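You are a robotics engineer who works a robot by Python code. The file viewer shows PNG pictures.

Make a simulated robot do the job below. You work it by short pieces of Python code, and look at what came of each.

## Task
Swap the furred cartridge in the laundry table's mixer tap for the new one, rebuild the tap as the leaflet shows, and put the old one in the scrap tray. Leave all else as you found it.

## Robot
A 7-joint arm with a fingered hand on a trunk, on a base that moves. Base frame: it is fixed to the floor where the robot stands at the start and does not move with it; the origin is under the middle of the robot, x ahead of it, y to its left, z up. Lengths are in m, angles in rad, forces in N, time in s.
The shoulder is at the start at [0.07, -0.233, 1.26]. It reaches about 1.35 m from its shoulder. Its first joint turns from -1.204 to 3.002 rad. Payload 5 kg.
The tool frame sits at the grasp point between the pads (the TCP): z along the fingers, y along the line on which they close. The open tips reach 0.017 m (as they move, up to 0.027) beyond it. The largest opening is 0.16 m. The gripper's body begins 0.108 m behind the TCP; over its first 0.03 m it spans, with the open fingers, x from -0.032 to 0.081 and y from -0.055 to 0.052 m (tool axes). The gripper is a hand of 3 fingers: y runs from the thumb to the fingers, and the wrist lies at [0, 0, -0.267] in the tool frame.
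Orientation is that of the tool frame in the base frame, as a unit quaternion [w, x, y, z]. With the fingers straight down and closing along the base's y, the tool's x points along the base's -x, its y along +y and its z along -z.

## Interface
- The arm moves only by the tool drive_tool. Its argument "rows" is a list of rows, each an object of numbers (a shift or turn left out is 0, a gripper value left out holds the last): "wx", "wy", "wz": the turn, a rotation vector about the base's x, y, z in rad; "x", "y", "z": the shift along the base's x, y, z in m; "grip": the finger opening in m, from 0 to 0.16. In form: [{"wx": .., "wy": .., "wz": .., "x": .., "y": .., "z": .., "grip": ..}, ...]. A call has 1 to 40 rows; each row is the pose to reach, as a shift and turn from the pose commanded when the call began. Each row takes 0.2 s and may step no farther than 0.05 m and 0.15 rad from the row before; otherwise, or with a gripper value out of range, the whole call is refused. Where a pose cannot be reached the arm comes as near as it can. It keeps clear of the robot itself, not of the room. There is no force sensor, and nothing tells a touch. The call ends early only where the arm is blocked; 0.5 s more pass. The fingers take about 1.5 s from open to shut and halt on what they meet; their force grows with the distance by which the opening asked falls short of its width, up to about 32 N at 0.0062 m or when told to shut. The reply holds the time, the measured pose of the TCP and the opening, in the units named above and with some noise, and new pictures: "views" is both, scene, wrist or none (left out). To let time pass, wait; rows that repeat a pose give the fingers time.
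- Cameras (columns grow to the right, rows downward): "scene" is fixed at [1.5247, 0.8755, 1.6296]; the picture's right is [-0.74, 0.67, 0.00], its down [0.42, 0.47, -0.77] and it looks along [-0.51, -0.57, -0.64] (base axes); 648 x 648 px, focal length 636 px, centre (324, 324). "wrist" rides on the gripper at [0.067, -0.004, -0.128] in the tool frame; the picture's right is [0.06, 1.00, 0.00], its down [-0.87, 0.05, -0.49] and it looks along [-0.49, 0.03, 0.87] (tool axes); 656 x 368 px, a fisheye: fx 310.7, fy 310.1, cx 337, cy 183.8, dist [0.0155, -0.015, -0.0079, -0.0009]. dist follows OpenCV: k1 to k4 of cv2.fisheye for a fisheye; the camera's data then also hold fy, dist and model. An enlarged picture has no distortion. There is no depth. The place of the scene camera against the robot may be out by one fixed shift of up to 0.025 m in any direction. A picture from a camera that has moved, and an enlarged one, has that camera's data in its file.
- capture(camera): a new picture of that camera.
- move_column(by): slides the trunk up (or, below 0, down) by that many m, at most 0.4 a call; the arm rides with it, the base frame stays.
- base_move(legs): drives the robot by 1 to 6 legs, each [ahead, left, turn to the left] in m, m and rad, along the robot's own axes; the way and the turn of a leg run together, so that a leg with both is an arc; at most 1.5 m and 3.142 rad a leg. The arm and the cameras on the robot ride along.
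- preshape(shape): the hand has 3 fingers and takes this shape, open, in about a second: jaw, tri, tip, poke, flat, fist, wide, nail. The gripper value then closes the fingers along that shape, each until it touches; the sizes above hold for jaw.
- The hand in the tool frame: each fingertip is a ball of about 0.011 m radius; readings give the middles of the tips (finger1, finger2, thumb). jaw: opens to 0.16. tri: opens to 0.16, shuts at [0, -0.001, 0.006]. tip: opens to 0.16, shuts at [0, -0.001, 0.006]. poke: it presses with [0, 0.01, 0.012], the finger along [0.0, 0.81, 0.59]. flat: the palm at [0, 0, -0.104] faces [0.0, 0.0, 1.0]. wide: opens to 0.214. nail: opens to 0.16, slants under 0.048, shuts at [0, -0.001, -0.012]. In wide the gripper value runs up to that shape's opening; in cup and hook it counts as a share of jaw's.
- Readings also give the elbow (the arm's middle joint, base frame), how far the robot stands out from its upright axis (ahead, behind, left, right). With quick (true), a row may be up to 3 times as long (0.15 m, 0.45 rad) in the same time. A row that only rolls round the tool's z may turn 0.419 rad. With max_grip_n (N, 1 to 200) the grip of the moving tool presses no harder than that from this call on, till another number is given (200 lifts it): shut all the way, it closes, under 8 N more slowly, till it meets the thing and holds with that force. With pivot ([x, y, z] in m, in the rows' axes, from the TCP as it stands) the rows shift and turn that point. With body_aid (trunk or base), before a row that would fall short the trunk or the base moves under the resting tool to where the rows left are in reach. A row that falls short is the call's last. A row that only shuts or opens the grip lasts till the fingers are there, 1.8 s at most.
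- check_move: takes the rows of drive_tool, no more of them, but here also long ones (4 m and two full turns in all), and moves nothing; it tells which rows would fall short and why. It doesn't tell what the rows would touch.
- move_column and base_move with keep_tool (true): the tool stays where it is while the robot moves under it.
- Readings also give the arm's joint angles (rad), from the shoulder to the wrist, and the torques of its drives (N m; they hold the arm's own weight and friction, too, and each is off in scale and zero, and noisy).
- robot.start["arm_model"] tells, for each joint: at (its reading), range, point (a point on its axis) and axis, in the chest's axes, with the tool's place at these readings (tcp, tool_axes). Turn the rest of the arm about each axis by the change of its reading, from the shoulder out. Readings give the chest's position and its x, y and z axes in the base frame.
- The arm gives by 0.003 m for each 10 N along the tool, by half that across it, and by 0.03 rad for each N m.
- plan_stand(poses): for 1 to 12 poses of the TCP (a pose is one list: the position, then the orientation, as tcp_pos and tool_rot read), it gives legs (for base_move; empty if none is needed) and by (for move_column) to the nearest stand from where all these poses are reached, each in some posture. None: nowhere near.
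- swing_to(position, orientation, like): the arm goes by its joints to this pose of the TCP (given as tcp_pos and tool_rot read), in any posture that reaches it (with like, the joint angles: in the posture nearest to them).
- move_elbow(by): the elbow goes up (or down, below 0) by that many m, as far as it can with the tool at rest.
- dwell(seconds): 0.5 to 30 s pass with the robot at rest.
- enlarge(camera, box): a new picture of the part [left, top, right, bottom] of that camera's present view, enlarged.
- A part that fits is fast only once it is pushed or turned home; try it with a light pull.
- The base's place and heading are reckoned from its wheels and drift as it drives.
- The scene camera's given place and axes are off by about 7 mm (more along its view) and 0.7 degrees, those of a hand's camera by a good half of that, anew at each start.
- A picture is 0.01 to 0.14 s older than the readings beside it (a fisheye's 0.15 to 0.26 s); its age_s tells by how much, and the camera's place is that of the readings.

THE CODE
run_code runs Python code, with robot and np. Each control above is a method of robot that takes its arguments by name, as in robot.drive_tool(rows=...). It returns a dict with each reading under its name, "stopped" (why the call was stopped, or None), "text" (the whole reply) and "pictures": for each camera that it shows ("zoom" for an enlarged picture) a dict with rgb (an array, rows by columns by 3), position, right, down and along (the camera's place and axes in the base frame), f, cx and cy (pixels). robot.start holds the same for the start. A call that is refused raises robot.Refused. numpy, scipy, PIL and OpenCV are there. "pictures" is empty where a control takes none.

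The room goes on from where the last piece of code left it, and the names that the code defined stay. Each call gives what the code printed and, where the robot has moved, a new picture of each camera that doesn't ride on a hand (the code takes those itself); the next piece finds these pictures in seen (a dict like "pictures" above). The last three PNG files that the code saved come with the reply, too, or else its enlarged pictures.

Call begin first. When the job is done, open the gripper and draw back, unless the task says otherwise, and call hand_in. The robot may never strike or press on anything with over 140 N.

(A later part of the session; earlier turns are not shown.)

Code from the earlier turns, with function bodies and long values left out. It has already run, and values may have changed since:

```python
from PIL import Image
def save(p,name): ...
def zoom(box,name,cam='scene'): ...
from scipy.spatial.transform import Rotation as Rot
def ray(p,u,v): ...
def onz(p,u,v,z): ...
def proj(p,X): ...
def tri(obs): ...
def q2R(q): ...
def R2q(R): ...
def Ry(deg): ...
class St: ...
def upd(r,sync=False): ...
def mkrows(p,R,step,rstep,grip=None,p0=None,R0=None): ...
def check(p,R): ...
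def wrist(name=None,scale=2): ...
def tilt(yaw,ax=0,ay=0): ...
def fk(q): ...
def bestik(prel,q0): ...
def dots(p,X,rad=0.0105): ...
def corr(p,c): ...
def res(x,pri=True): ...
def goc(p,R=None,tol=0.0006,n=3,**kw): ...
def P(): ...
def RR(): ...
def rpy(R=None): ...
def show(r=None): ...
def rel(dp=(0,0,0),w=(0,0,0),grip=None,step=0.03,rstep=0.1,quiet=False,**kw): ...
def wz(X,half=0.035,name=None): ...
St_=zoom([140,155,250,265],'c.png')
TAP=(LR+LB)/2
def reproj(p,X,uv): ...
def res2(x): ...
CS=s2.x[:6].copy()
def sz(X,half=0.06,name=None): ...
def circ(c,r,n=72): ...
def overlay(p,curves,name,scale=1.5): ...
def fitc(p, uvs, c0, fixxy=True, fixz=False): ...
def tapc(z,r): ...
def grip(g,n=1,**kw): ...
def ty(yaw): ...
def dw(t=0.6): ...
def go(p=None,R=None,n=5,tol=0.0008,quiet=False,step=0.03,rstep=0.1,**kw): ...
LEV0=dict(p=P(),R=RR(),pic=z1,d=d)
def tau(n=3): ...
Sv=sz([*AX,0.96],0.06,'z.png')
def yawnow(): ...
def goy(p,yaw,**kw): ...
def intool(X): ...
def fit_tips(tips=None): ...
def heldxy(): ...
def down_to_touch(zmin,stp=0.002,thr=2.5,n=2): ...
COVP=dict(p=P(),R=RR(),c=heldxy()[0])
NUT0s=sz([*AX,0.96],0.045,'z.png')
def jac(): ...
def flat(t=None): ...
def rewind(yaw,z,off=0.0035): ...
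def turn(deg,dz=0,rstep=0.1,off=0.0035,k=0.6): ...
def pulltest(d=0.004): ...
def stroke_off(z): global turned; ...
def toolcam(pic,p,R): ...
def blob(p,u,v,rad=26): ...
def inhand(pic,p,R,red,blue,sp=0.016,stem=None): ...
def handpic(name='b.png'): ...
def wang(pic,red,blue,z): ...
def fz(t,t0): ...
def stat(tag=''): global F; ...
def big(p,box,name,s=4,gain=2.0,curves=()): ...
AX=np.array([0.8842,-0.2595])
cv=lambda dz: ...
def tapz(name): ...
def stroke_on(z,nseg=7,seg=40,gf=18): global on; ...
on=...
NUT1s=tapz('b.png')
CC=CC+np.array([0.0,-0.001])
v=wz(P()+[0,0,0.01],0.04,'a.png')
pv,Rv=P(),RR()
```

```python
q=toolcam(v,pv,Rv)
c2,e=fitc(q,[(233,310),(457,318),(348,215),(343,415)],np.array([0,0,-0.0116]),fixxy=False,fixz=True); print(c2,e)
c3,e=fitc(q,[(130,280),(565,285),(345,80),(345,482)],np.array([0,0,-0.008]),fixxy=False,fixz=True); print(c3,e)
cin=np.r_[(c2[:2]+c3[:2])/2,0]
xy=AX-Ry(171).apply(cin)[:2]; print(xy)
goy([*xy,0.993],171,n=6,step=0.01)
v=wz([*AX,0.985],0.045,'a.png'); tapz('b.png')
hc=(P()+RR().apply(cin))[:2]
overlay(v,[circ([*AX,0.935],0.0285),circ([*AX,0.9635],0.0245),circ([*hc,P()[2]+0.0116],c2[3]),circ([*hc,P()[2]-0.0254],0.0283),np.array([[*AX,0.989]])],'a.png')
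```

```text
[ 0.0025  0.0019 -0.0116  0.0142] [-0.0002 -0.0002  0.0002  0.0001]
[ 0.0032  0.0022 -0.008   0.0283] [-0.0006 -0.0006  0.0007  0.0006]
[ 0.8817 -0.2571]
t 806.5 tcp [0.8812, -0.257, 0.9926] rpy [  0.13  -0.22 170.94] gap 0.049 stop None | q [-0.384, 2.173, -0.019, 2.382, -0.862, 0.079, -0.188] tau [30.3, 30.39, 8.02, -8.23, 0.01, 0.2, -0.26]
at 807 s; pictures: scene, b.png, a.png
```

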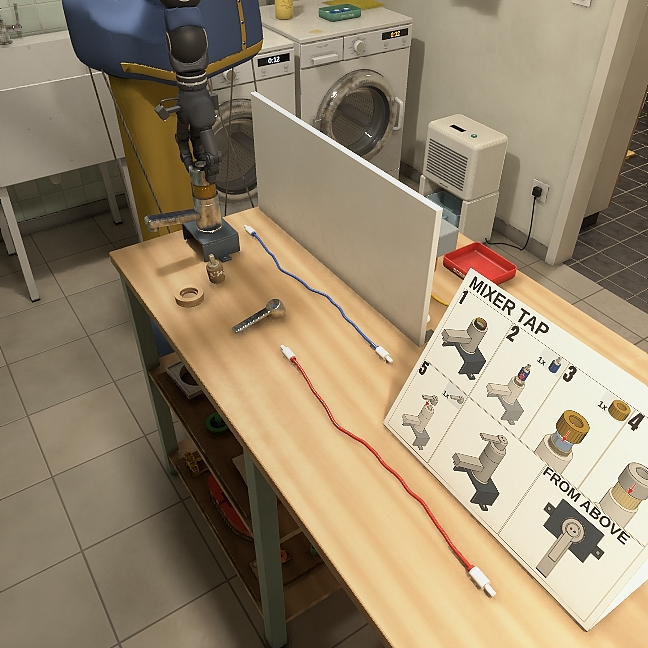

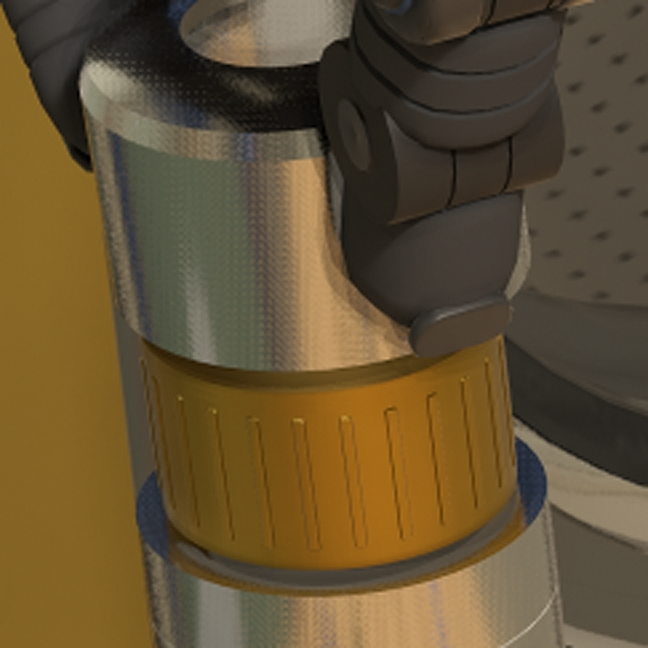

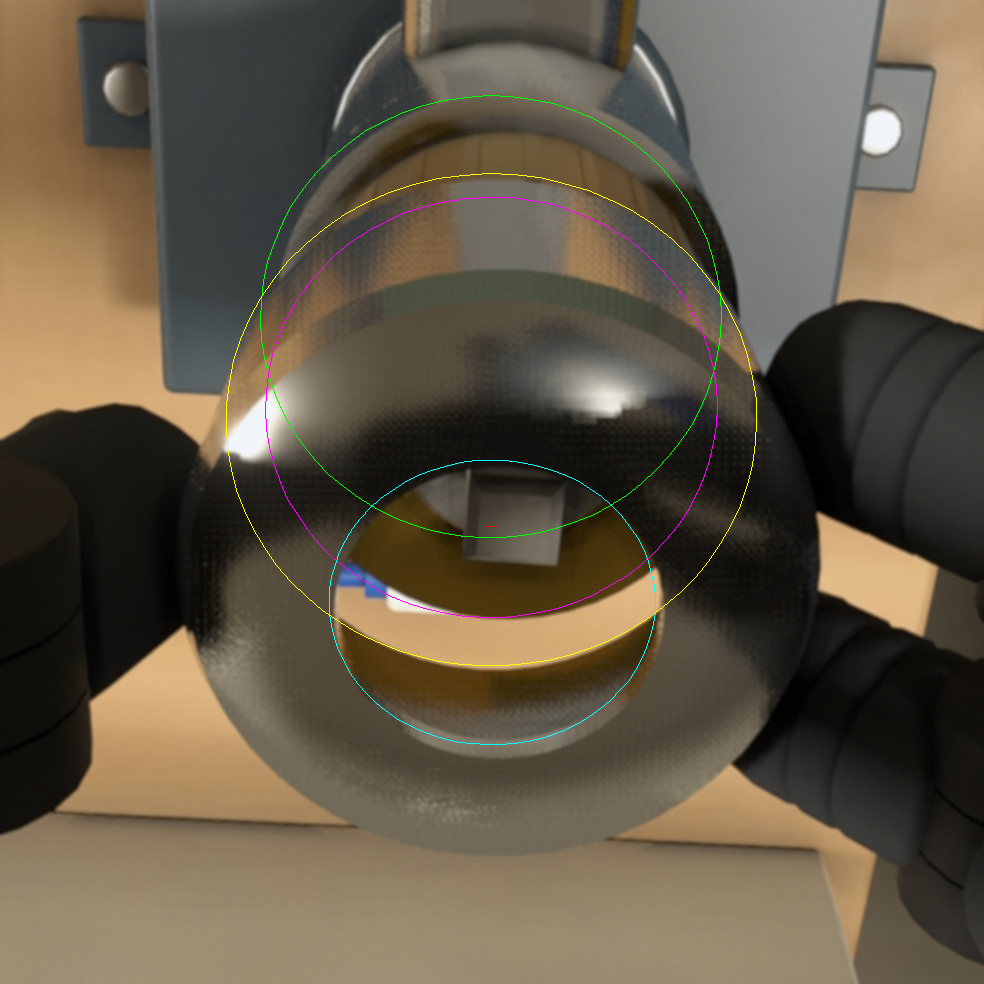

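```python
xy=P()[:2]+np.array([0.0008,-0.0012])
rel([0.0008,-0.0012,0],quiet=True)
t0=tau(4); TB=t0[4:6].copy(); F=np.zeros(3)
for i in range(16):
    e=(xy-P()[:2])*0.3-0.4*F[:2]/6700*(np.linalg.norm(F[:2])>2)
    rel([e[0],e[1],-0.0025],quiet=True); stat()
    if F[2]<-6 or np.linalg.norm(F[:2])>6: break
v=wz([*AX,0.97],0.045,'a.png'); tapz('b.png')
```

```text
[ 0.882  -0.2577  0.9904] yaw 170.9 [-0.1 -0.3  0.9] t7 -0.23
 [ 0.8841 -0.2599  0.9884] yaw 170.9 [-0.2 -0.1 -0.4] t7 -0.18
 [ 0.8825 -0.2587  0.9847] yaw 170.9 [-0.  -0.2  0.3] t7 -0.26
 [ 0.8828 -0.2584  0.9824] yaw 170.9 [ 0.1 -0.5 -0.2] t7 -0.24
 [ 0.8813 -0.2578  0.9805] yaw 170.9 [-0.6  0.   0. ] t7 -0.15
 [ 0.8826 -0.2586  0.9786] yaw 170.9 [-2.  -0.9  0. ] t7 -0.22
 [ 0.8818 -0.2578  0.9745] yaw 170.9 [-2.6 -0.8 -0.9] t7 -0.17
 [ 0.8839 -0.2596  0.9733] yaw 170.9 [-0.6 -0.3 -1. ] t7 -0.31
 [ 0.8814 -0.2589  0.9705] yaw 170.9 [-2.  -0.3  0.4] t7 -0.26
 [ 0.8826 -0.2571  0.9675] yaw 170.9 [-0.5 -0.3 -0.1] t7 -0.29
 [ 0.8832 -0.258   0.9636] yaw 170.9 [-0.5  0.7 -0.3] t7 -0.24
 [ 0.8811 -0.2576  0.9624] yaw 170.9 [-2.4  0.1 -2.2] t7 -0.20
 [ 0.8815 -0.2567  0.9601] yaw 170.9 [-0.9 -0.1  0.6] t7 -0.10
 [ 0.8814 -0.2589  0.9591] yaw 170.9 [-5.  -0.6 -6.1] t7 -0.15
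at 831 s; pictures: scene, a.png, b.png
```

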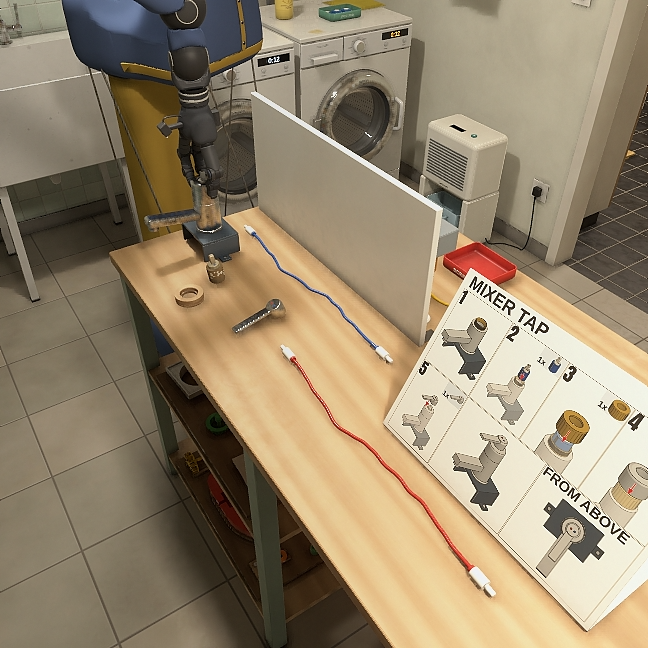

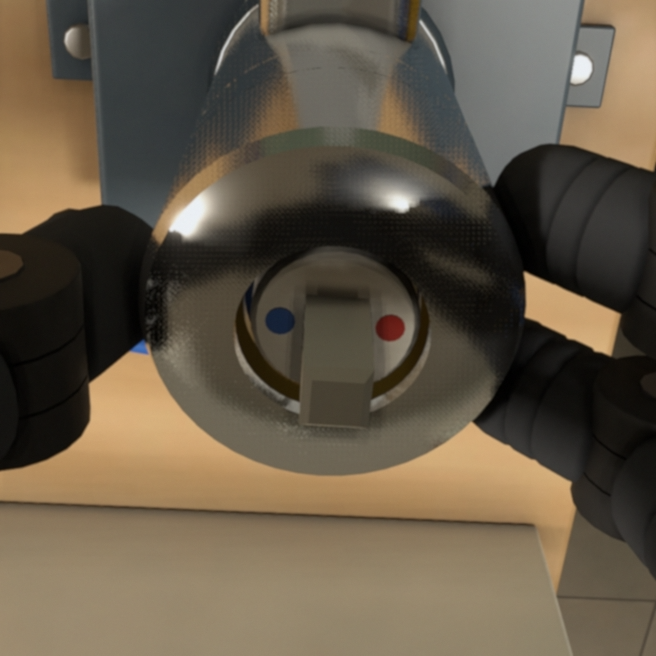

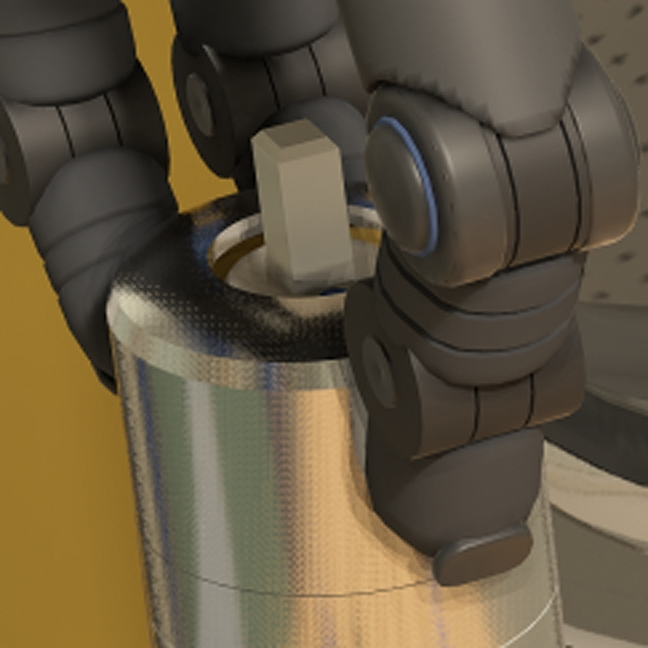

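```python
rel([0.0008,0,0],quiet=True); stat()
for i in range(3):
    rel([0,0,-0.001],quiet=True); stat()
    if F[2]<-13: break
tapz('a.png')
for i in range(4):
    rel([0,0,0.001],quiet=True); stat()
    if F[2]>-3: break
grip(0.058,2); grip(0.076,1); rel([0,0,0.08],step=0.015)
z=sz([0.8828,-0.2596,0.96],0.06,'b.png'); print(z['cx'],z['cy'],Sv['cx'],Sv['cy'])
Image.fromarray(((z['rgb'].astype(int)+Sv['rgb'])//2).astype(np.uint8)).save('c.png')
```

```text
[ 0.8814 -0.2589  0.9591] yaw 170.9 [-4.6 -0.4 -5.1] t7 -0.23
 [ 0.8814 -0.2589  0.9589] yaw 170.9 [-4.5  0.  -8.6] t7 -0.16
 [ 0.8814 -0.2589  0.9587] yaw 170.9 [ -4.7   0.3 -12.9] t7 -0.11
 [ 0.8829 -0.259   0.9582] yaw 170.9 [ -4.9   1.  -14.9] t7 -0.29
 [ 0.8829 -0.259   0.9583] yaw 170.9 [ -4.8   1.  -13.3] t7 -0.21
 [ 0.8829 -0.259   0.9585] yaw 170.9 [-4.8  0.4 -9. ] t7 -0.16
 [ 0.8832 -0.2587  0.9583] yaw 170.9 [-4.7  0.3 -6.5] t7 -0.23
 [ 0.8832 -0.2587  0.9585] yaw 170.9 [-3.9 -1.  -2.5] t7 -0.19
grip 0.058 gap 0.0578 tips [[0.0145, 0.0384, 0.0063], [-0.0153, 0.0394, 0.0061], [-0.0001, -0.0398, 0.0048]] tcp [0.882, -0.2589, 0.9589] None
grip 0.076 gap 0.0753 tips [[0.016, 0.0479, 0.006], [-0.0156, 0.0471, 0.005], [0.0002, -0.0494, 0.0046]] tcp [0.882, -0.2589, 0.9589] None
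t 845.6 tcp [0.8823, -0.2587, 1.0393] rpy [  0.13  -0.22 170.94] gap 0.0751 stop None | q [-0.274, 2.199, -0.031, 2.396, -0.897, 0.166, -0.18] tau [27.99, 31.13, 9.13, -9.4, -0.16, 0.35, -0.25]
1819.4 2081.1 1819.4 2081.1
at 846 s; pictures: scene, a.png, b.png, c.png
```

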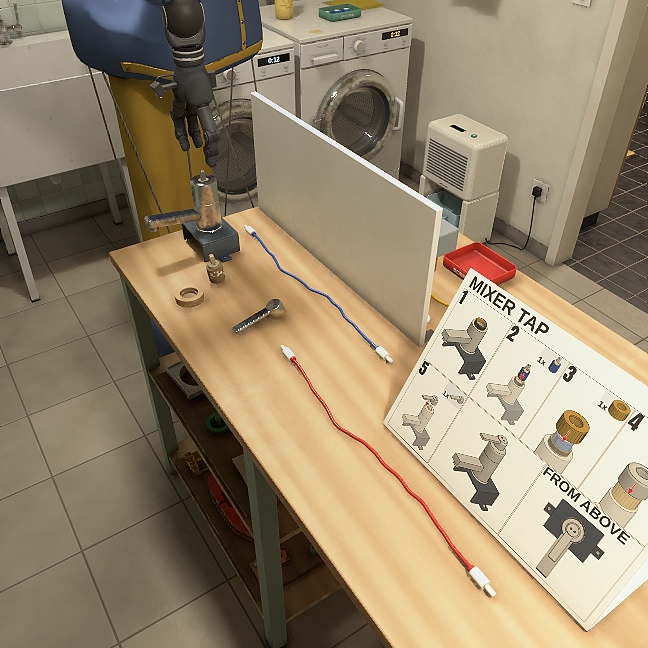

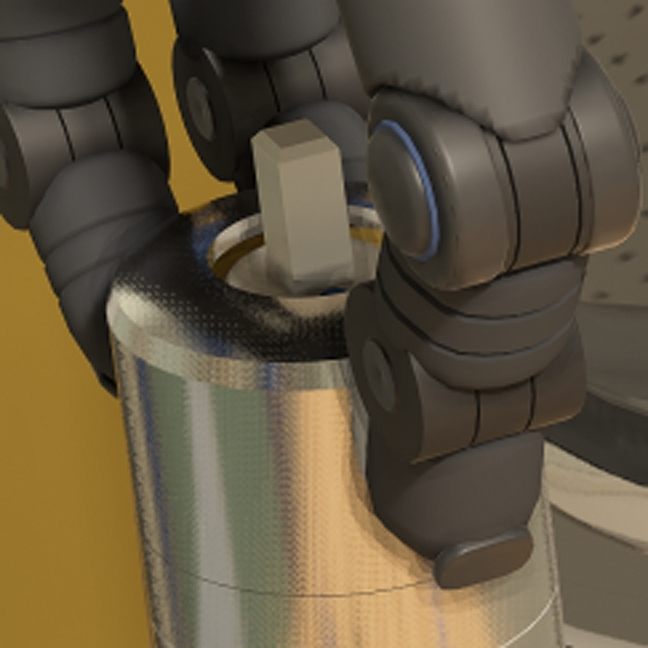

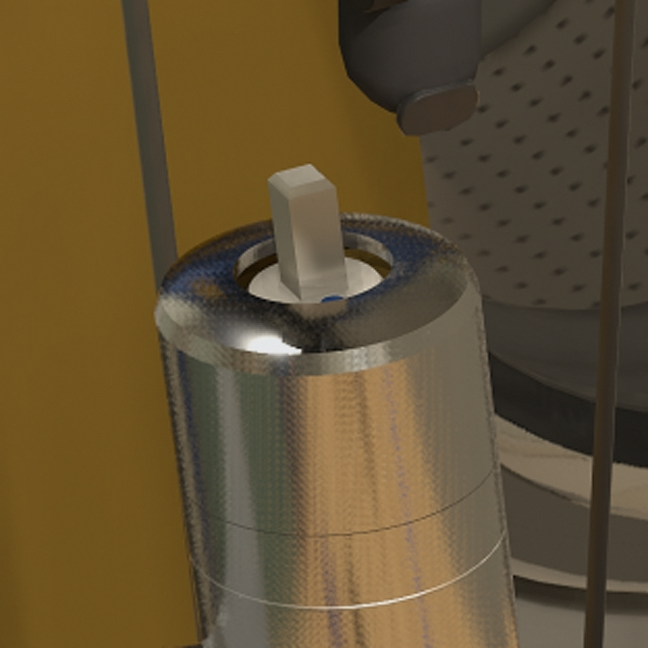

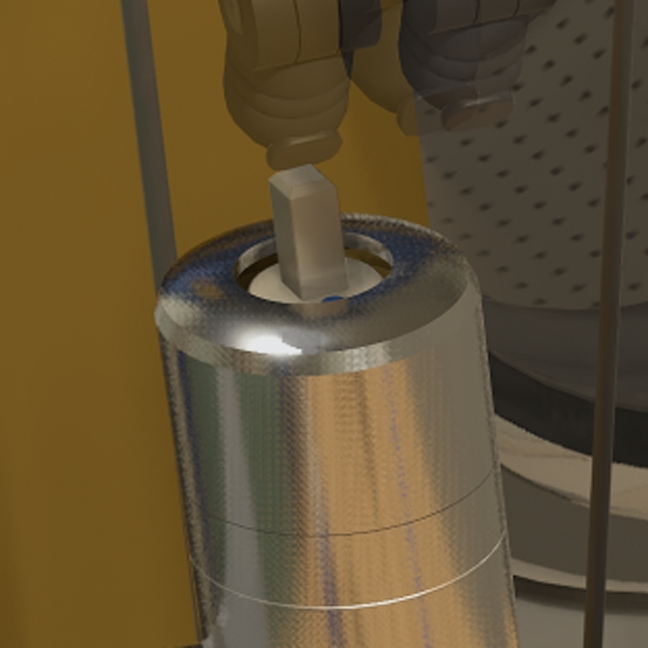

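```python
STEMw=wz([*AX,0.975],0.035,'a.png')
grip(0.06,1)
goy([0.94,0.03,1.04],171,n=0,quiet=True)
LV=[]
goy([0.95,0.045,0.93],171,n=1); dw(); LV.append(wz([0.975,0.045,0.82],0.07,'b.png'))
goy([0.96,-0.02,0.93],171,n=1); dw(); LV.append(wz([0.975,0.045,0.82],0.07,'z.png'))
LS=sz([0.975,0.045,0.82],0.07,'z.png')
save(STEMw,'a.png'); save(LV[0],'b.png'); Image.fromarray(np.hstack([LV[1]['rgb'][:648],LS['rgb']])).save('c.png')
```

```text
grip 0.06 gap 0.0598 tips [[0.0145, 0.04, 0.0061], [-0.0154, 0.0404, 0.0058], [0.0001, -0.0407, 0.0054]] tcp [0.8824, -0.2588, 1.0391] None
t 851.3 tcp [0.9509, 0.0452, 0.9271] rpy [ -0.26   0.32 171.05] gap 0.0605 stop None | q [-0.883, 2.337, 0.18, 1.639, -0.696, 0.391, -0.459] tau [58.09, 21.23, 8.32, -11.08, -0.01, 0.05, -0.26]
t 853.3 tcp [0.9589, -0.0207, 0.9316] rpy [  0.02  -0.23 171.05] gap 0.0605 stop None | q [-0.777, 2.269, 0.117, 1.791, -0.717, 0.311, -0.452] tau [50.37, 24.45, 8.81, -10.0, 0.06, -0.01, -0.28]
at 854 s; pictures: scene, a.png, b.png, c.png
```

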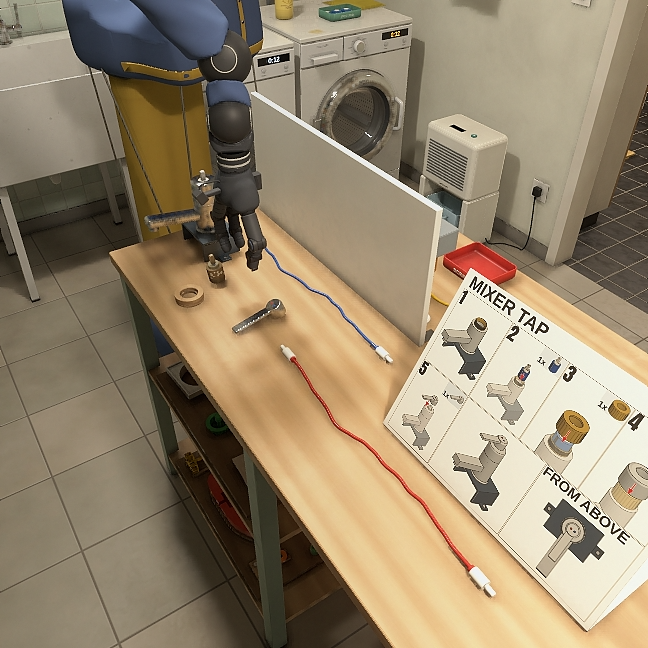

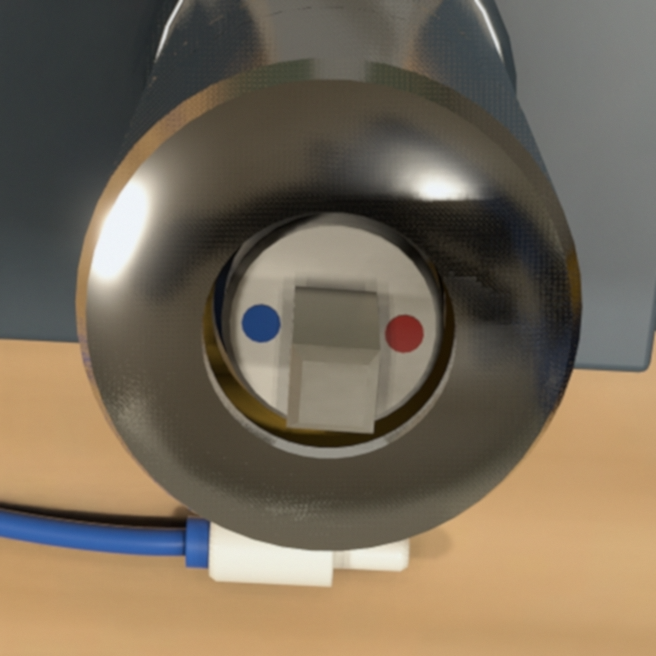

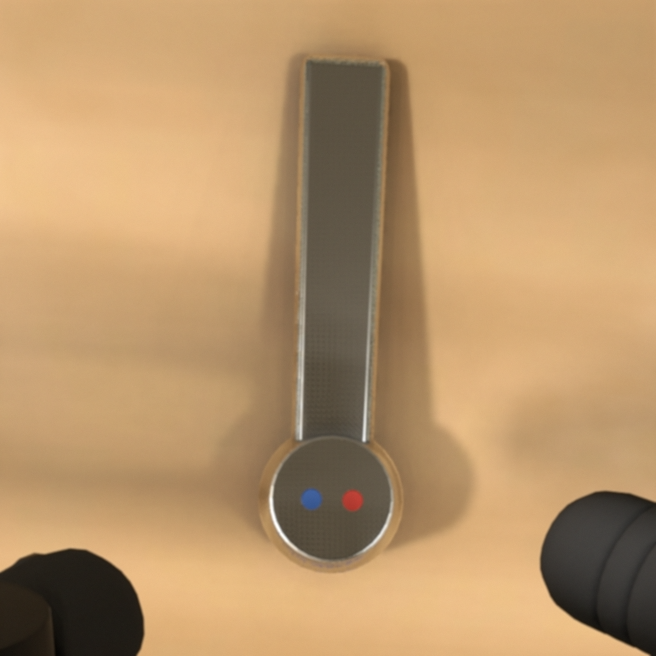

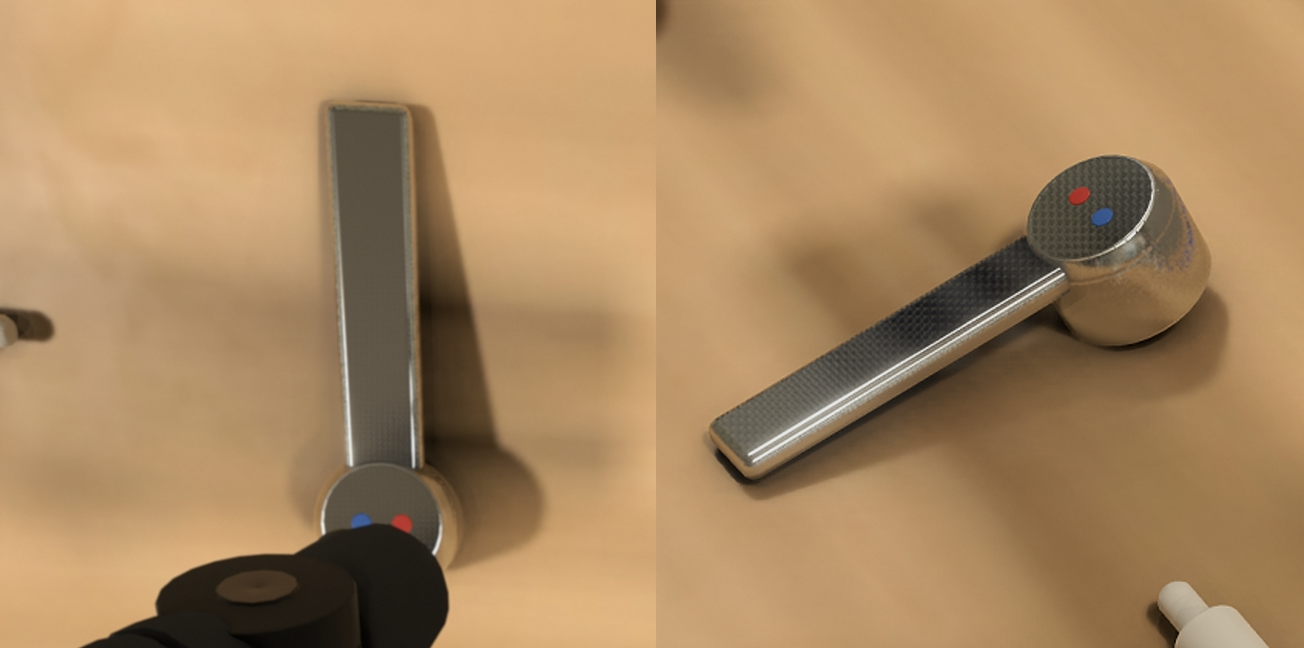

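```python
print('stem angle',wang(STEMw,(404,333),(261,323),0.9687))
def onplane(p,u,v,p0,n):
    o,d=ray(p,u,v); return o+d*((p0-o)@n)/(d@n)
a=corr(St_,CS)
nrm=np.array([np.sin(np.radians(9)),np.cos(np.radians(9)),0]); fw=np.array([np.cos(np.radians(9)),-np.sin(np.radians(9)),0])
dm=onplane(a,360,69.5,TAP,nrm); tm=onplane(a,116.5,120,TAP,nrm); d=tm-dm; print('mounted',dm,tm,d@fw,d[2],np.degrees(np.arctan2(d[2],d@fw)),np.linalg.norm(d))
dl,e=tri([(LV[0],331.5,499.5),(LV[1],381,524),(LS,434.5,206)]); print(dl,e)
tl,e=tri([(LV[0],345,61),(LV[1],368,107),(LS,77,445)]); print(tl,e)
d=tl-dl; print(np.linalg.norm(d),'slope',np.degrees(np.arctan2(d[2],np.hypot(d[0],d[1]))),'yaw',np.degrees(np.arctan2(d[1],d[0])))
d0=onz(LV[0],331.5,499.5,0.829); t0_=onz(LV[0],345,61,0.805); d=t0_-d0; print(d0,t0_,np.linalg.norm(d),np.degrees(np.arctan2(d[1],d[0])))
print(wang(LV[0],(352,500),(311,499),0.829))
```

```text
stem angle (np.float64(-10.035475129715735), array([ 0.884 , -0.2595,  0.9687]), np.float64(0.016099457814566277))
mounted [ 0.8855 -0.26    0.9998] [ 0.9775 -0.2746  1.0045] 0.09314580881316498 0.004727912655151045 2.9057363306073296 0.09326572177136366
[0.9453 0.0472 0.839 ] [0.0005 0.0003 0.0003]
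[1.0333 0.0354 0.8137] [0.0007 0.0003 0.0007]
0.09232666966345712 slope -15.918382229127568 yaw -7.660146082496337
[0.9417 0.0481 0.829 ] [1.0335 0.036  0.805 ] 0.09566983507146135 -7.519551564155709
(np.float64(-7.606348016321931), array([0.9416, 0.048 , 0.829 ]), np.float64(0.010116283548374908))
at 854 s; pictures: none, as the robot has not moved
```

```python
dots0=np.array([0.8856,-0.2597,0.9997])
Rl=Rot.from_euler('z',-7.6,degrees=True)*Rot.from_euler('y',18.5,degrees=True); R0l=Rot.from_euler('z',-9,degrees=True)
D=Rl*R0l.inv(); dl=np.array([0.9420,0.0480,0.830])
Rg=D*Ry(171); pg=dl+D.apply(np.array([0.8835,-0.2625,0.9928])-dots0); up=Rl.apply([0,0,1]); print(pg,up)
go(pg+0.09*up,Rg,n=1)
go(pg+0.03*up,Rg,n=4)
v=wz(dl,0.05,'a.png'); sz(dl,0.07,'b.png')
d=dots(v,dl); print(d)
print('ref',inhand(LEV0['pic'],LEV0['p'],LEV0['R'],LEV0['d'][0][:2],LEV0['d'][1][:2],sp=0.0101))
print('now',inhand(v,P(),RR(),d[0][:2],d[1][:2],sp=0.0101))
```

```text
[0.9379 0.0454 0.824 ] [ 0.3145 -0.042   0.9483]
t 855.4 tcp [0.9666, 0.0416, 0.9091] rpy [  0.18 -18.33 172.42] gap 0.0605 stop None | q [-0.873, 2.129, 0.187, 1.576, -0.524, 0.538, -0.599] tau [50.23, 27.47, 10.47, -10.23, 1.27, 0.69, -0.03]
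t 859.7 tcp [0.9464, 0.0438, 0.8528] rpy [ -0.28 -18.58 172.5 ] gap 0.0605 stop None | q [-1.009, 2.147, 0.243, 1.557, -0.443, 0.483, -0.565] tau [52.93, 20.19, 10.37, -10.68, 1.3, 0.49, -0.21]
[(362.5, 340.5, 678), (300.8, 339.2, 696)]
ref {'c': array([ 0.0035, -0.0022, -0.0074]), 'ang': np.float64(0.16723200902216995)}
now {'c': array([ 0.0031, -0.0038,  0.0236]), 'ang': np.float64(-2.2134506723473772)}
at 860 s; pictures: scene, a.png, b.png
```

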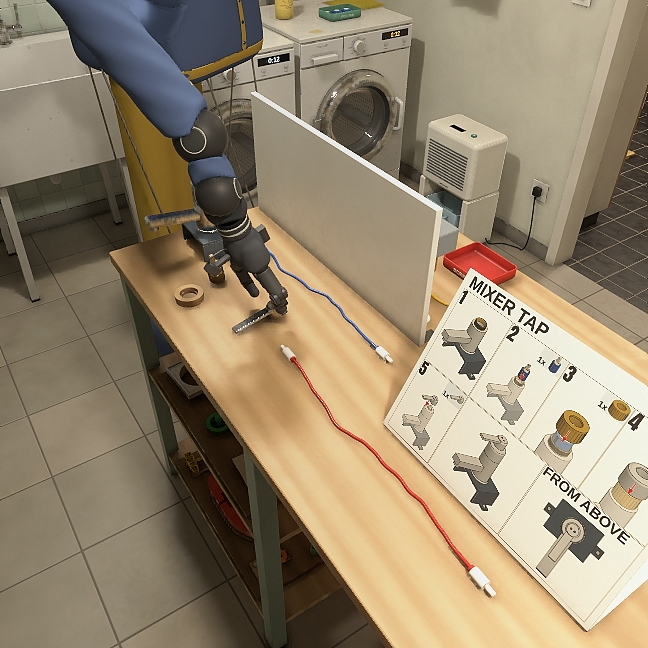

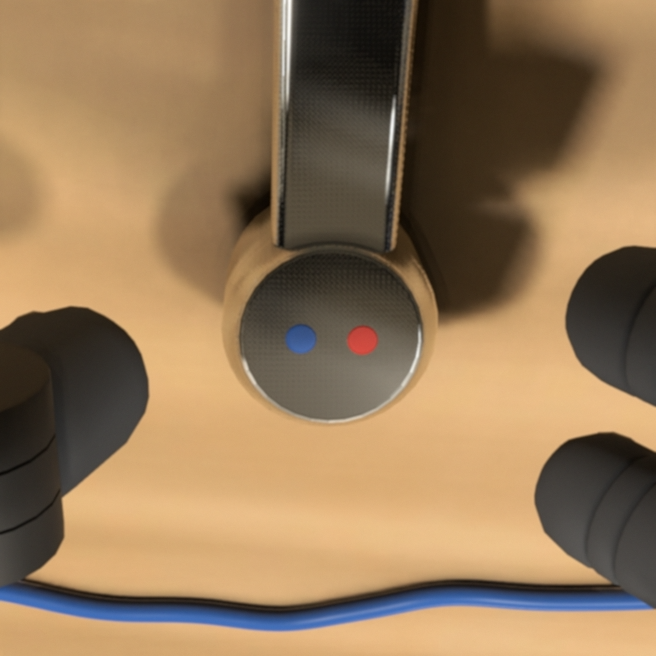

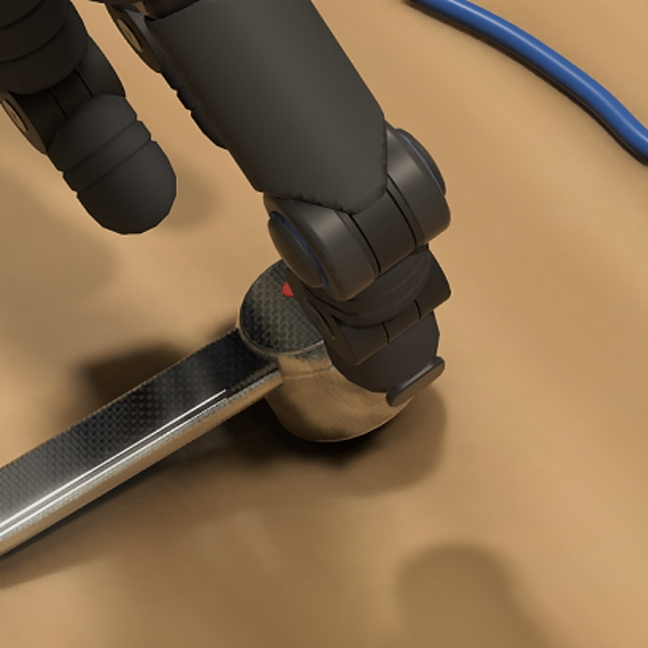

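```python
tgt=P()+RR().apply([0.0003,-0.0005,0.030])
go(tgt+0.006*up,Rg,n=3,step=0.008)
go(tgt,Rg,n=3,step=0.004)
grip(0.0,2,max_grip_n=6); print(heldxy()); sz(dl,0.07,'a.png')
grip(0.0,2,max_grip_n=25); print(heldxy())
rel([0,0,0.03],step=0.006)
go(P()+[0,0,0.04],Ry(171),n=1)
def levpic(name): return wz(P()+RR().apply([0.003,-0.002,-0.0074]),0.05,name)
v=levpic('b.png'); d=dots(v,P()+RR().apply([0.003,-0.002,-0.0074])); print(d)
print('now',inhand(v,P(),RR(),d[0][:2],d[1][:2],sp=0.0101)); sz(P()+[0.04,0,0],0.07,'c.png')
```

```text
t 862.2 tcp [0.9384, 0.0442, 0.8302] rpy [ -0.18 -18.69 172.59] gap 0.0605 stop None | q [-1.063, 2.157, 0.264, 1.545, -0.414, 0.471, -0.553] tau [53.65, 18.63, 8.9, -9.08, 1.32, 0.35, -0.2]
t 864.6 tcp [0.9372, 0.0452, 0.8249] rpy [  0.07 -18.45 172.44] gap 0.0604 stop None | q [-1.08, 2.166, 0.271, 1.534, -0.407, 0.473, -0.546] tau [48.75, 17.54, 8.19, -9.79, 1.46, 0.3, -0.02]
grip 0.0 gap 0.0285 tips [[0.0157, 0.032, 0.0057], [-0.0145, 0.0197, 0.0058], [0.0001, -0.0222, 0.0035]] tcp [0.9364, 0.0466, 0.8246] None
(array([0.9429, 0.0412, 0.8169]), np.float64(0.017237584198677113))
grip 0.0 gap 0.026 tips [[0.0149, 0.0299, 0.0056], [-0.0149, 0.0164, 0.0052], [0.0005, -0.0191, 0.0029]] tcp [0.9364, 0.0467, 0.8243] None
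(array([0.9418, 0.0406, 0.8174]), np.float64(0.014539346313438502))
t 869.4 tcp [0.9361, 0.0461, 0.8531] rpy [ -0.12 -18.93 172.35] gap 0.0251 stop None | q [-1.012, 2.154, 0.25, 1.564, -0.436, 0.48, -0.55] tau [52.46, 21.69, 10.87, -10.68, 1.34, 0.65, -0.13]
t 871.7 tcp [0.9349, 0.0454, 0.8922] rpy [ -0.02   0.23 170.94] gap 0.0251 stop None | q [-0.958, 2.347, 0.211, 1.623, -0.667, 0.363, -0.431] tau [60.69, 19.28, 7.77, -11.58, -0.4, 0.09, -0.15]
[(417.4, 301.0, 683), (353.6, 304.4, 685)]
now {'c': array([ 0.0103,  0.0061, -0.0103]), 'ang': np.float64(-6.784821362595324)}
at 872 s; pictures: scene, a.png, b.png, c.png
```

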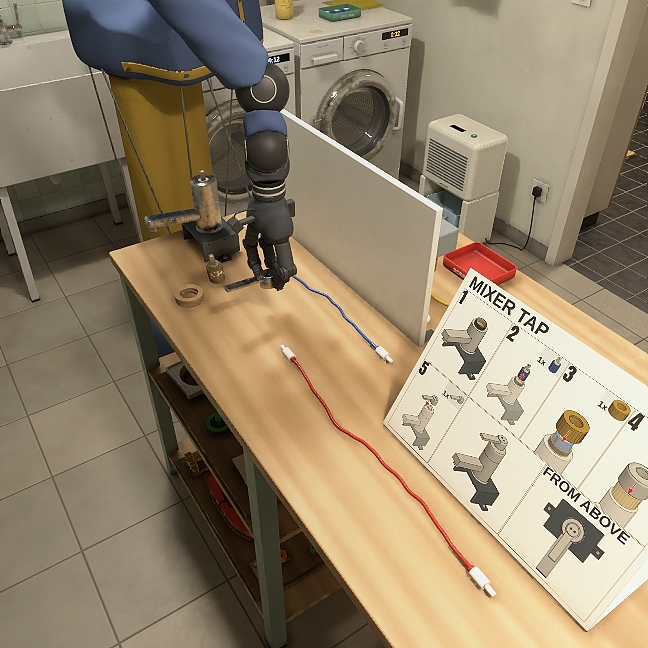

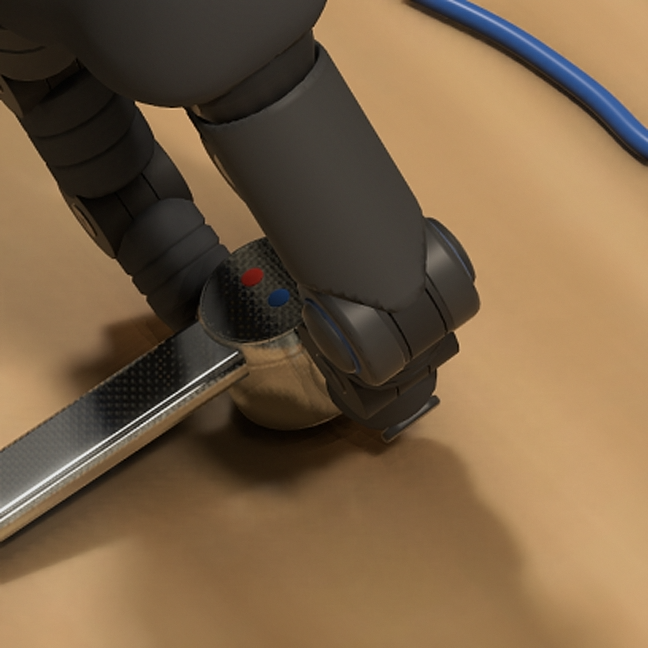

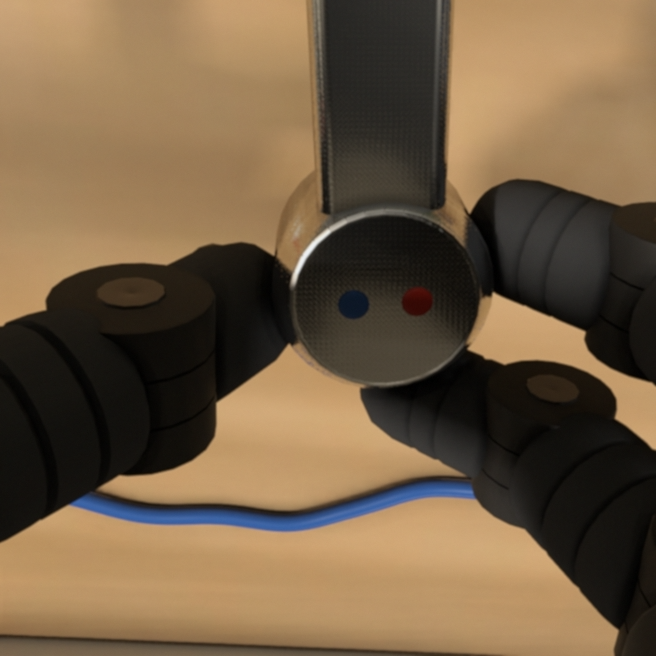

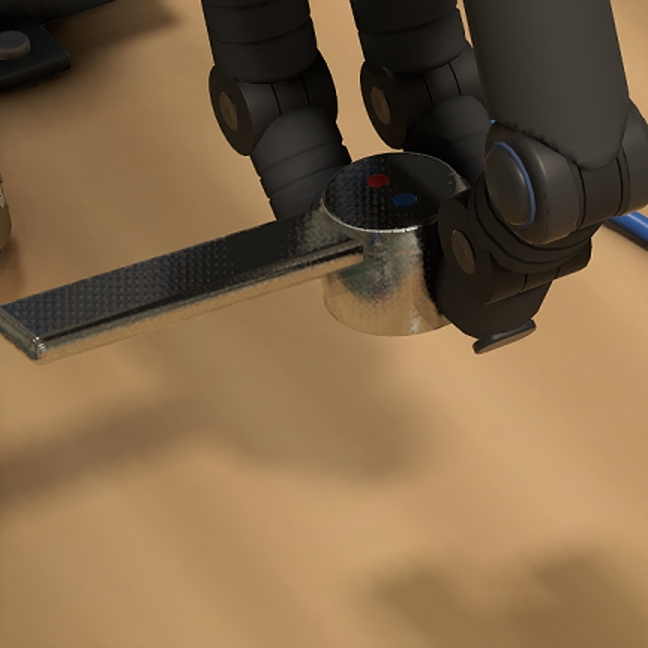

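```python
go([0.9364,0.0467,0.86],Rg,n=1)
go([0.9364,0.0467,0.831],Rg,n=2,step=0.008)
t0=tau(3)
for i in range(5):
    rel([0,0,-0.0012],quiet=True); stat()
    if F[2]<-3 or P()[2]<0.8258: break
grip(0.036,2); grip(0.056,1)
rel(0.03*up,step=0.008)
v=wz(dl,0.05,'a.png'); sz(dl,0.07,'b.png')
d=dots(v,dl); print(d)
ih=inhand(v,P(),RR(),d[0][:2],d[1][:2],sp=0.0101); print(ih)
```

```text
t 873.7 tcp [0.9353, 0.0472, 0.86] rpy [ -0.29 -18.83 172.6 ] gap 0.0251 stop None | q [-1.002, 2.15, 0.257, 1.564, -0.456, 0.483, -0.559] tau [54.27, 21.49, 9.81, -10.05, 1.16, 0.45, -0.15]
t 875.9 tcp [0.9377, 0.046, 0.8296] rpy [  0.03 -18.45 172.68] gap 0.0251 stop None | q [-1.068, 2.161, 0.272, 1.541, -0.422, 0.473, -0.553] tau [54.6, 20.46, 9.73, -10.29, 1.33, 0.4, -0.2]
 [0.9363 0.0471 0.828 ] yaw 172.6 [-0.4  0.4 -0.9] t7 -0.24
 [0.9363 0.0471 0.828 ] yaw 172.6 [-0.1  0.1 -0.4] t7 -0.28
 [0.9363 0.0464 0.8275] yaw 172.4 [-0.2  0.2 -0.8] t7 -0.18
 [0.9363 0.0468 0.8267] yaw 172.5 [-0.1  0.6 -1.2] t7 -0.22
 [0.9355 0.0462 0.8251] yaw 172.5 [-0.1  0.1 -1. ] t7 -0.22
grip 0.036 gap 0.0364 tips [[0.0145, 0.0301, 0.006], [-0.0153, 0.0279, 0.0059], [0.0002, -0.0287, 0.0041]] tcp [0.9355, 0.0461, 0.8254] None
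grip 0.056 gap 0.056 tips [[0.0151, 0.0394, 0.0069], [-0.0152, 0.0379, 0.0062], [-0.0006, -0.0397, 0.0051]] tcp [0.9355, 0.0462, 0.8254] None
t 888.4 tcp [0.9443, 0.0443, 0.8537] rpy [  0.07 -18.45 172.44] gap 0.0563 stop None | q [-1.011, 2.15, 0.246, 1.555, -0.449, 0.489, -0.564] tau [51.3, 22.33, 9.69, -10.68, 1.1, 0.59, -0.19]
[(391.9, 316.2, 703), (329.0, 313.9, 670)]
{'c': array([0.0112, 0.0008, 0.0221]), 'ang': np.float64(-1.6133931546341522)}
at 888 s; pictures: scene, a.png, b.png
```

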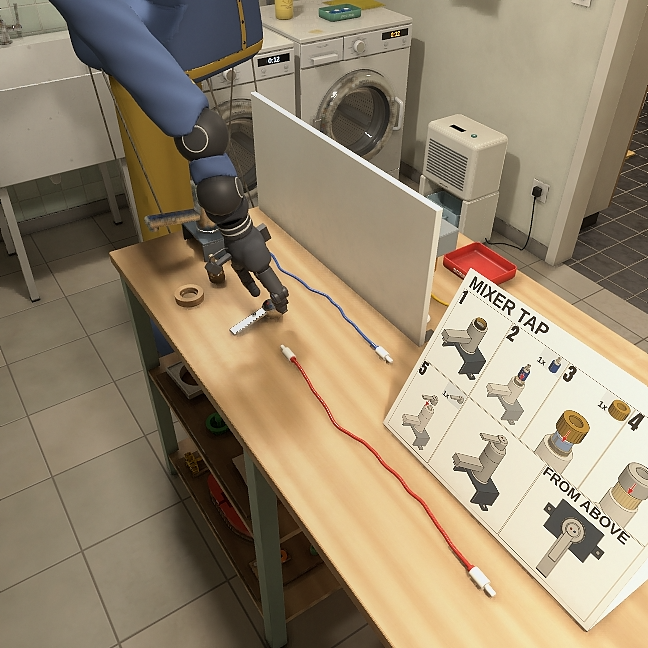

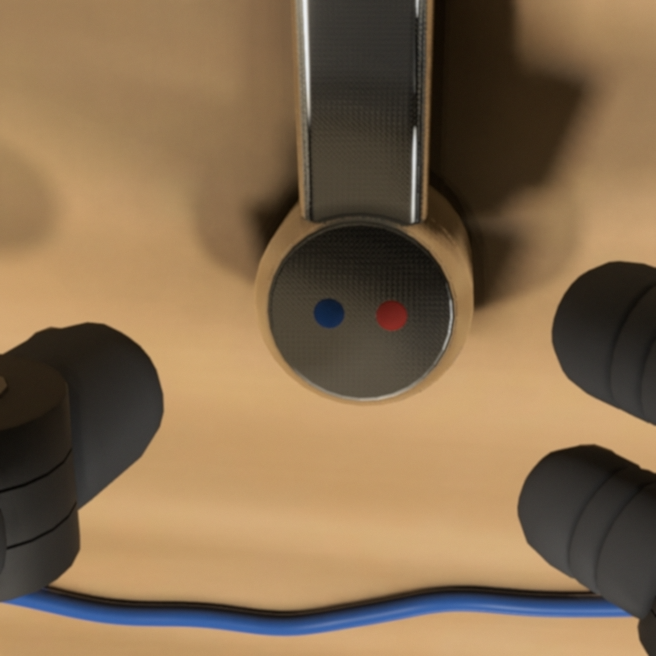

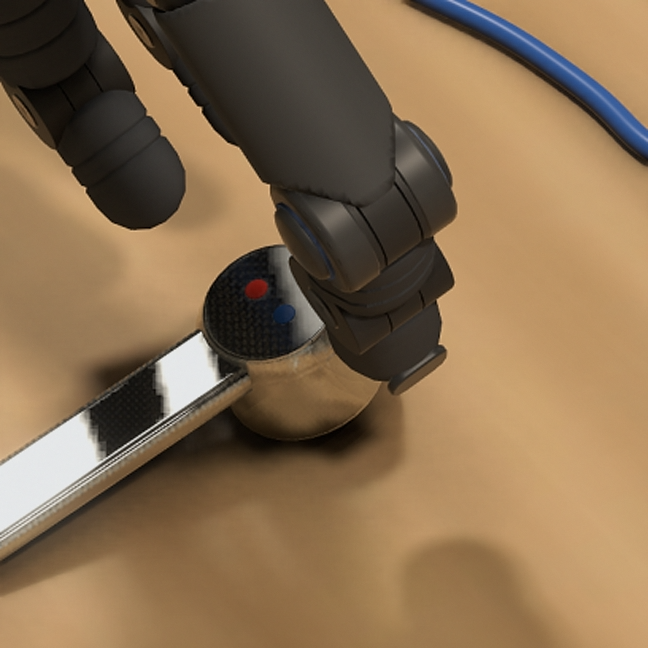

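```python
Rg2=Rot.from_euler('z',-0.8,degrees=True)*Rg
tgt=P()+RR().apply([ih['c'][0]-0.0028,ih['c'][1]+0.003,0]); s_=(tgt[2]-0.8278)/up[2]; tgt=tgt-s_*up; print(tgt,s_)
go(tgt+0.02*up,Rg2,n=3,step=0.008); t0=tau(3)
grip(0.052,1)
go(tgt,Rg2,n=5,step=0.005); stat()
v=levpic('a.png'); d=dots(v,P()+RR().apply([0.003,-0.002,-0.004])); print(inhand(v,P(),RR(),d[0][:2],d[1][:2],sp=0.0101))
grip(0.0,2,max_grip_n=6); print(fit_tips()); levpic('b.png'); sz(dl,0.07,'c.png')
```

```text
[0.944  0.0405 0.8278] 0.024508688499289093
t 890.7 tcp [0.9492, 0.0388, 0.8483] rpy [  0.07 -18.58 171.73] gap 0.0563 stop None | q [-1.012, 2.138, 0.243, 1.56, -0.443, 0.48, -0.56] tau [49.55, 21.1, 8.77, -10.41, 1.19, 0.51, -0.25]
grip 0.052 gap 0.051 tips [[0.0152, 0.0351, 0.0059], [-0.0147, 0.0354, 0.0067], [0.0, -0.0366, 0.0055]] tcp [0.9493, 0.0393, 0.8482] None
t 896.5 tcp [0.9449, 0.0392, 0.8271] rpy [  0.   -18.47 171.4 ] gap 0.0508 stop None | q [-1.059, 2.147, 0.26, 1.552, -0.419, 0.461, -0.545] tau [54.03, 18.68, 8.69, -9.28, 1.23, 0.61, -0.15]
 [0.9451 0.0394 0.8271] yaw 171.4 [ 0.5 -0.5  0.3] t7 -0.23
{'c': array([ 0.0015, -0.0049, -0.0025]), 'ang': np.float64(-1.4599035606062003)}
grip 0.0 gap 0.0259 tips [[0.0149, 0.0258, 0.0071], [-0.0154, 0.0232, 0.0058], [0.0, -0.0255, 0.0054]] tcp [0.9451, 0.0394, 0.8269] None
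(array([0.0017, 0.0018]), np.float64(0.016373822273625632))
at 899 s; pictures: scene, a.png, b.png, c.png
```

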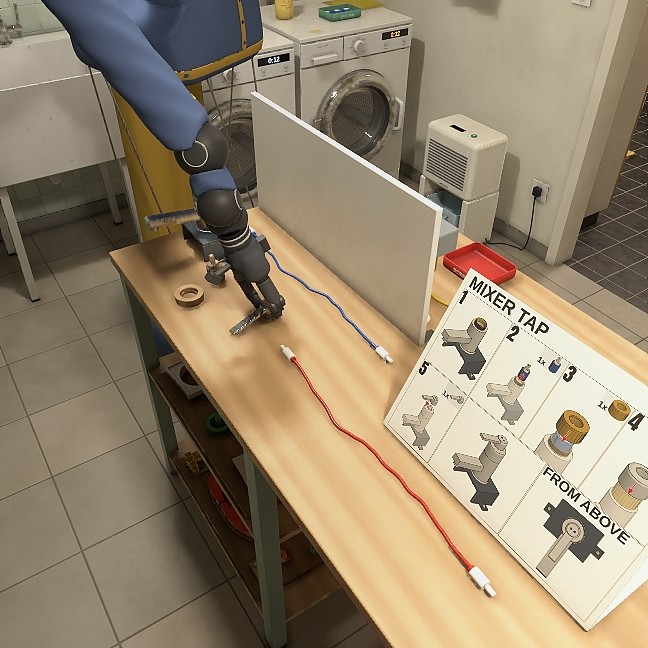

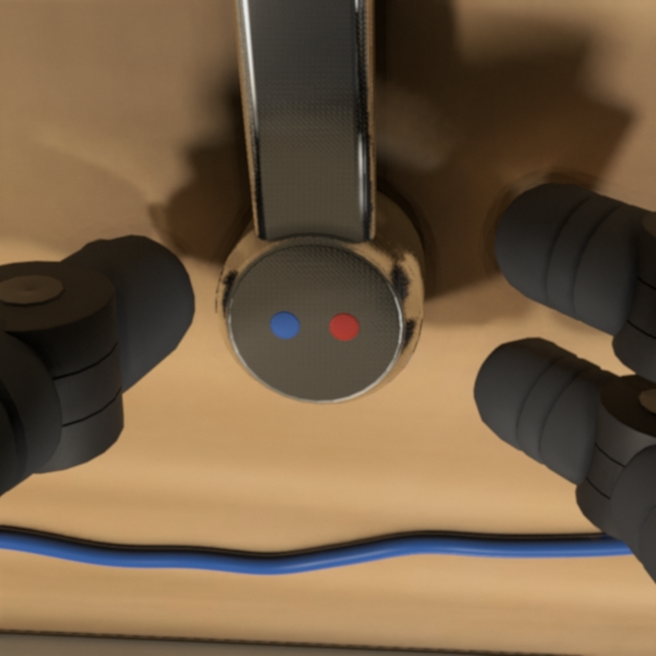

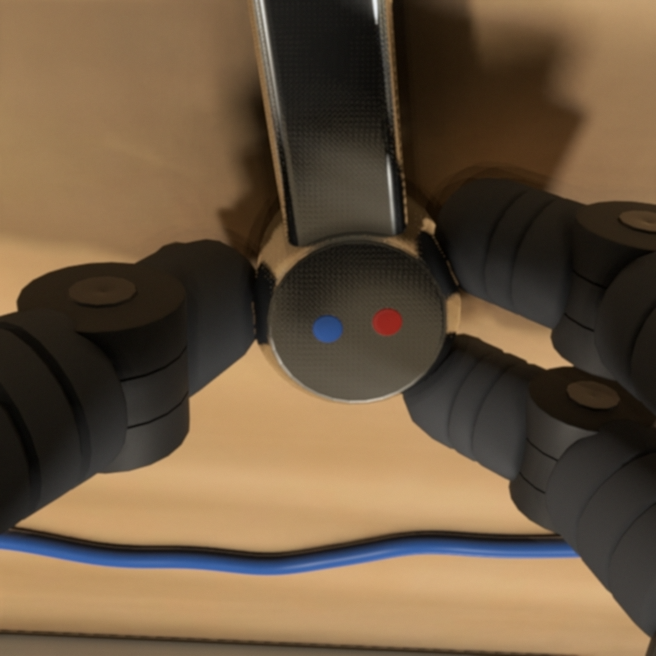

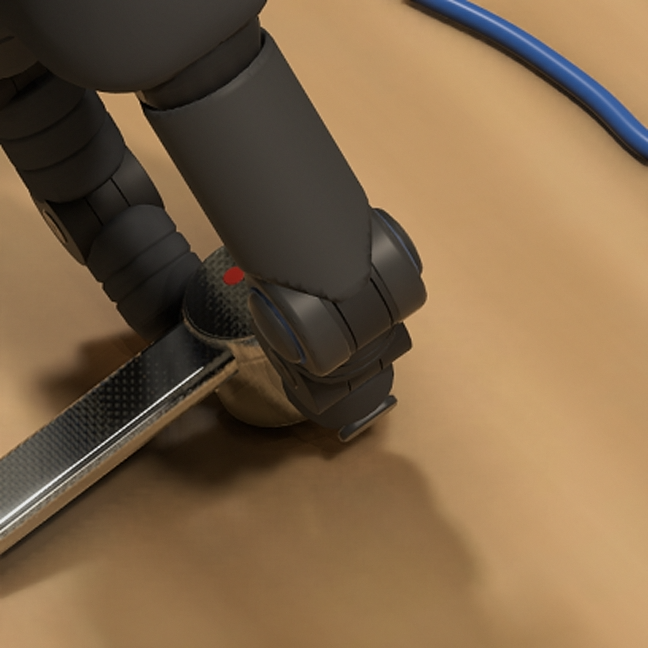

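```python
grip(0.0,2,max_grip_n=25); print(fit_tips())
rel([0,0,0.03],step=0.006,quiet=True)
go(P()+[0,0,0.05],Ry(171),n=0,quiet=True)
go([0.93,0.0,1.05],Ry(171),n=0,quiet=True)
OBS=[]
for i,yaw in enumerate((240,150)):
    goy([*AX,1.05],yaw,n=2); dw(1.0)
    b=RR().apply([0.04,0,-0.005])
    OBS.append((sz(P()+b,0.062,'ab'[i]+'.png'),P(),RR()))
LW=wz(P()+RR().apply([0.035,0,-0.005]),0.075,'c.png'); LWp=(P(),RR())
```

```text
grip 0.0 gap 0.0245 tips [[0.015, 0.0246, 0.0067], [-0.0149, 0.0212, 0.0066], [0.0001, -0.023, 0.0051]] tcp [0.9451, 0.0393, 0.8269] None
(array([0.0024, 0.0024]), np.float64(0.014520618821660423))
t 907.9 tcp [0.8835, -0.2597, 1.0499] rpy [  -0.11   -0.2  -119.84] gap 0.0241 stop None | q [-0.258, 2.321, -0.119, 2.402, -0.754, 0.194, -1.379] tau [29.38, 27.93, 5.68, -9.56, -0.14, 0.09, -0.1]
t 913.2 tcp [0.8839, -0.2596, 1.0497] rpy [  0.08   0.14 149.73] gap 0.0241 stop None | q [-0.257, 2.286, -0.091, 2.403, -0.806, 0.19, 0.201] tau [28.48, 30.55, 8.61, -9.48, -0.19, 0.04, -0.16]
at 914 s; pictures: scene, a.png, b.png, c.png
```

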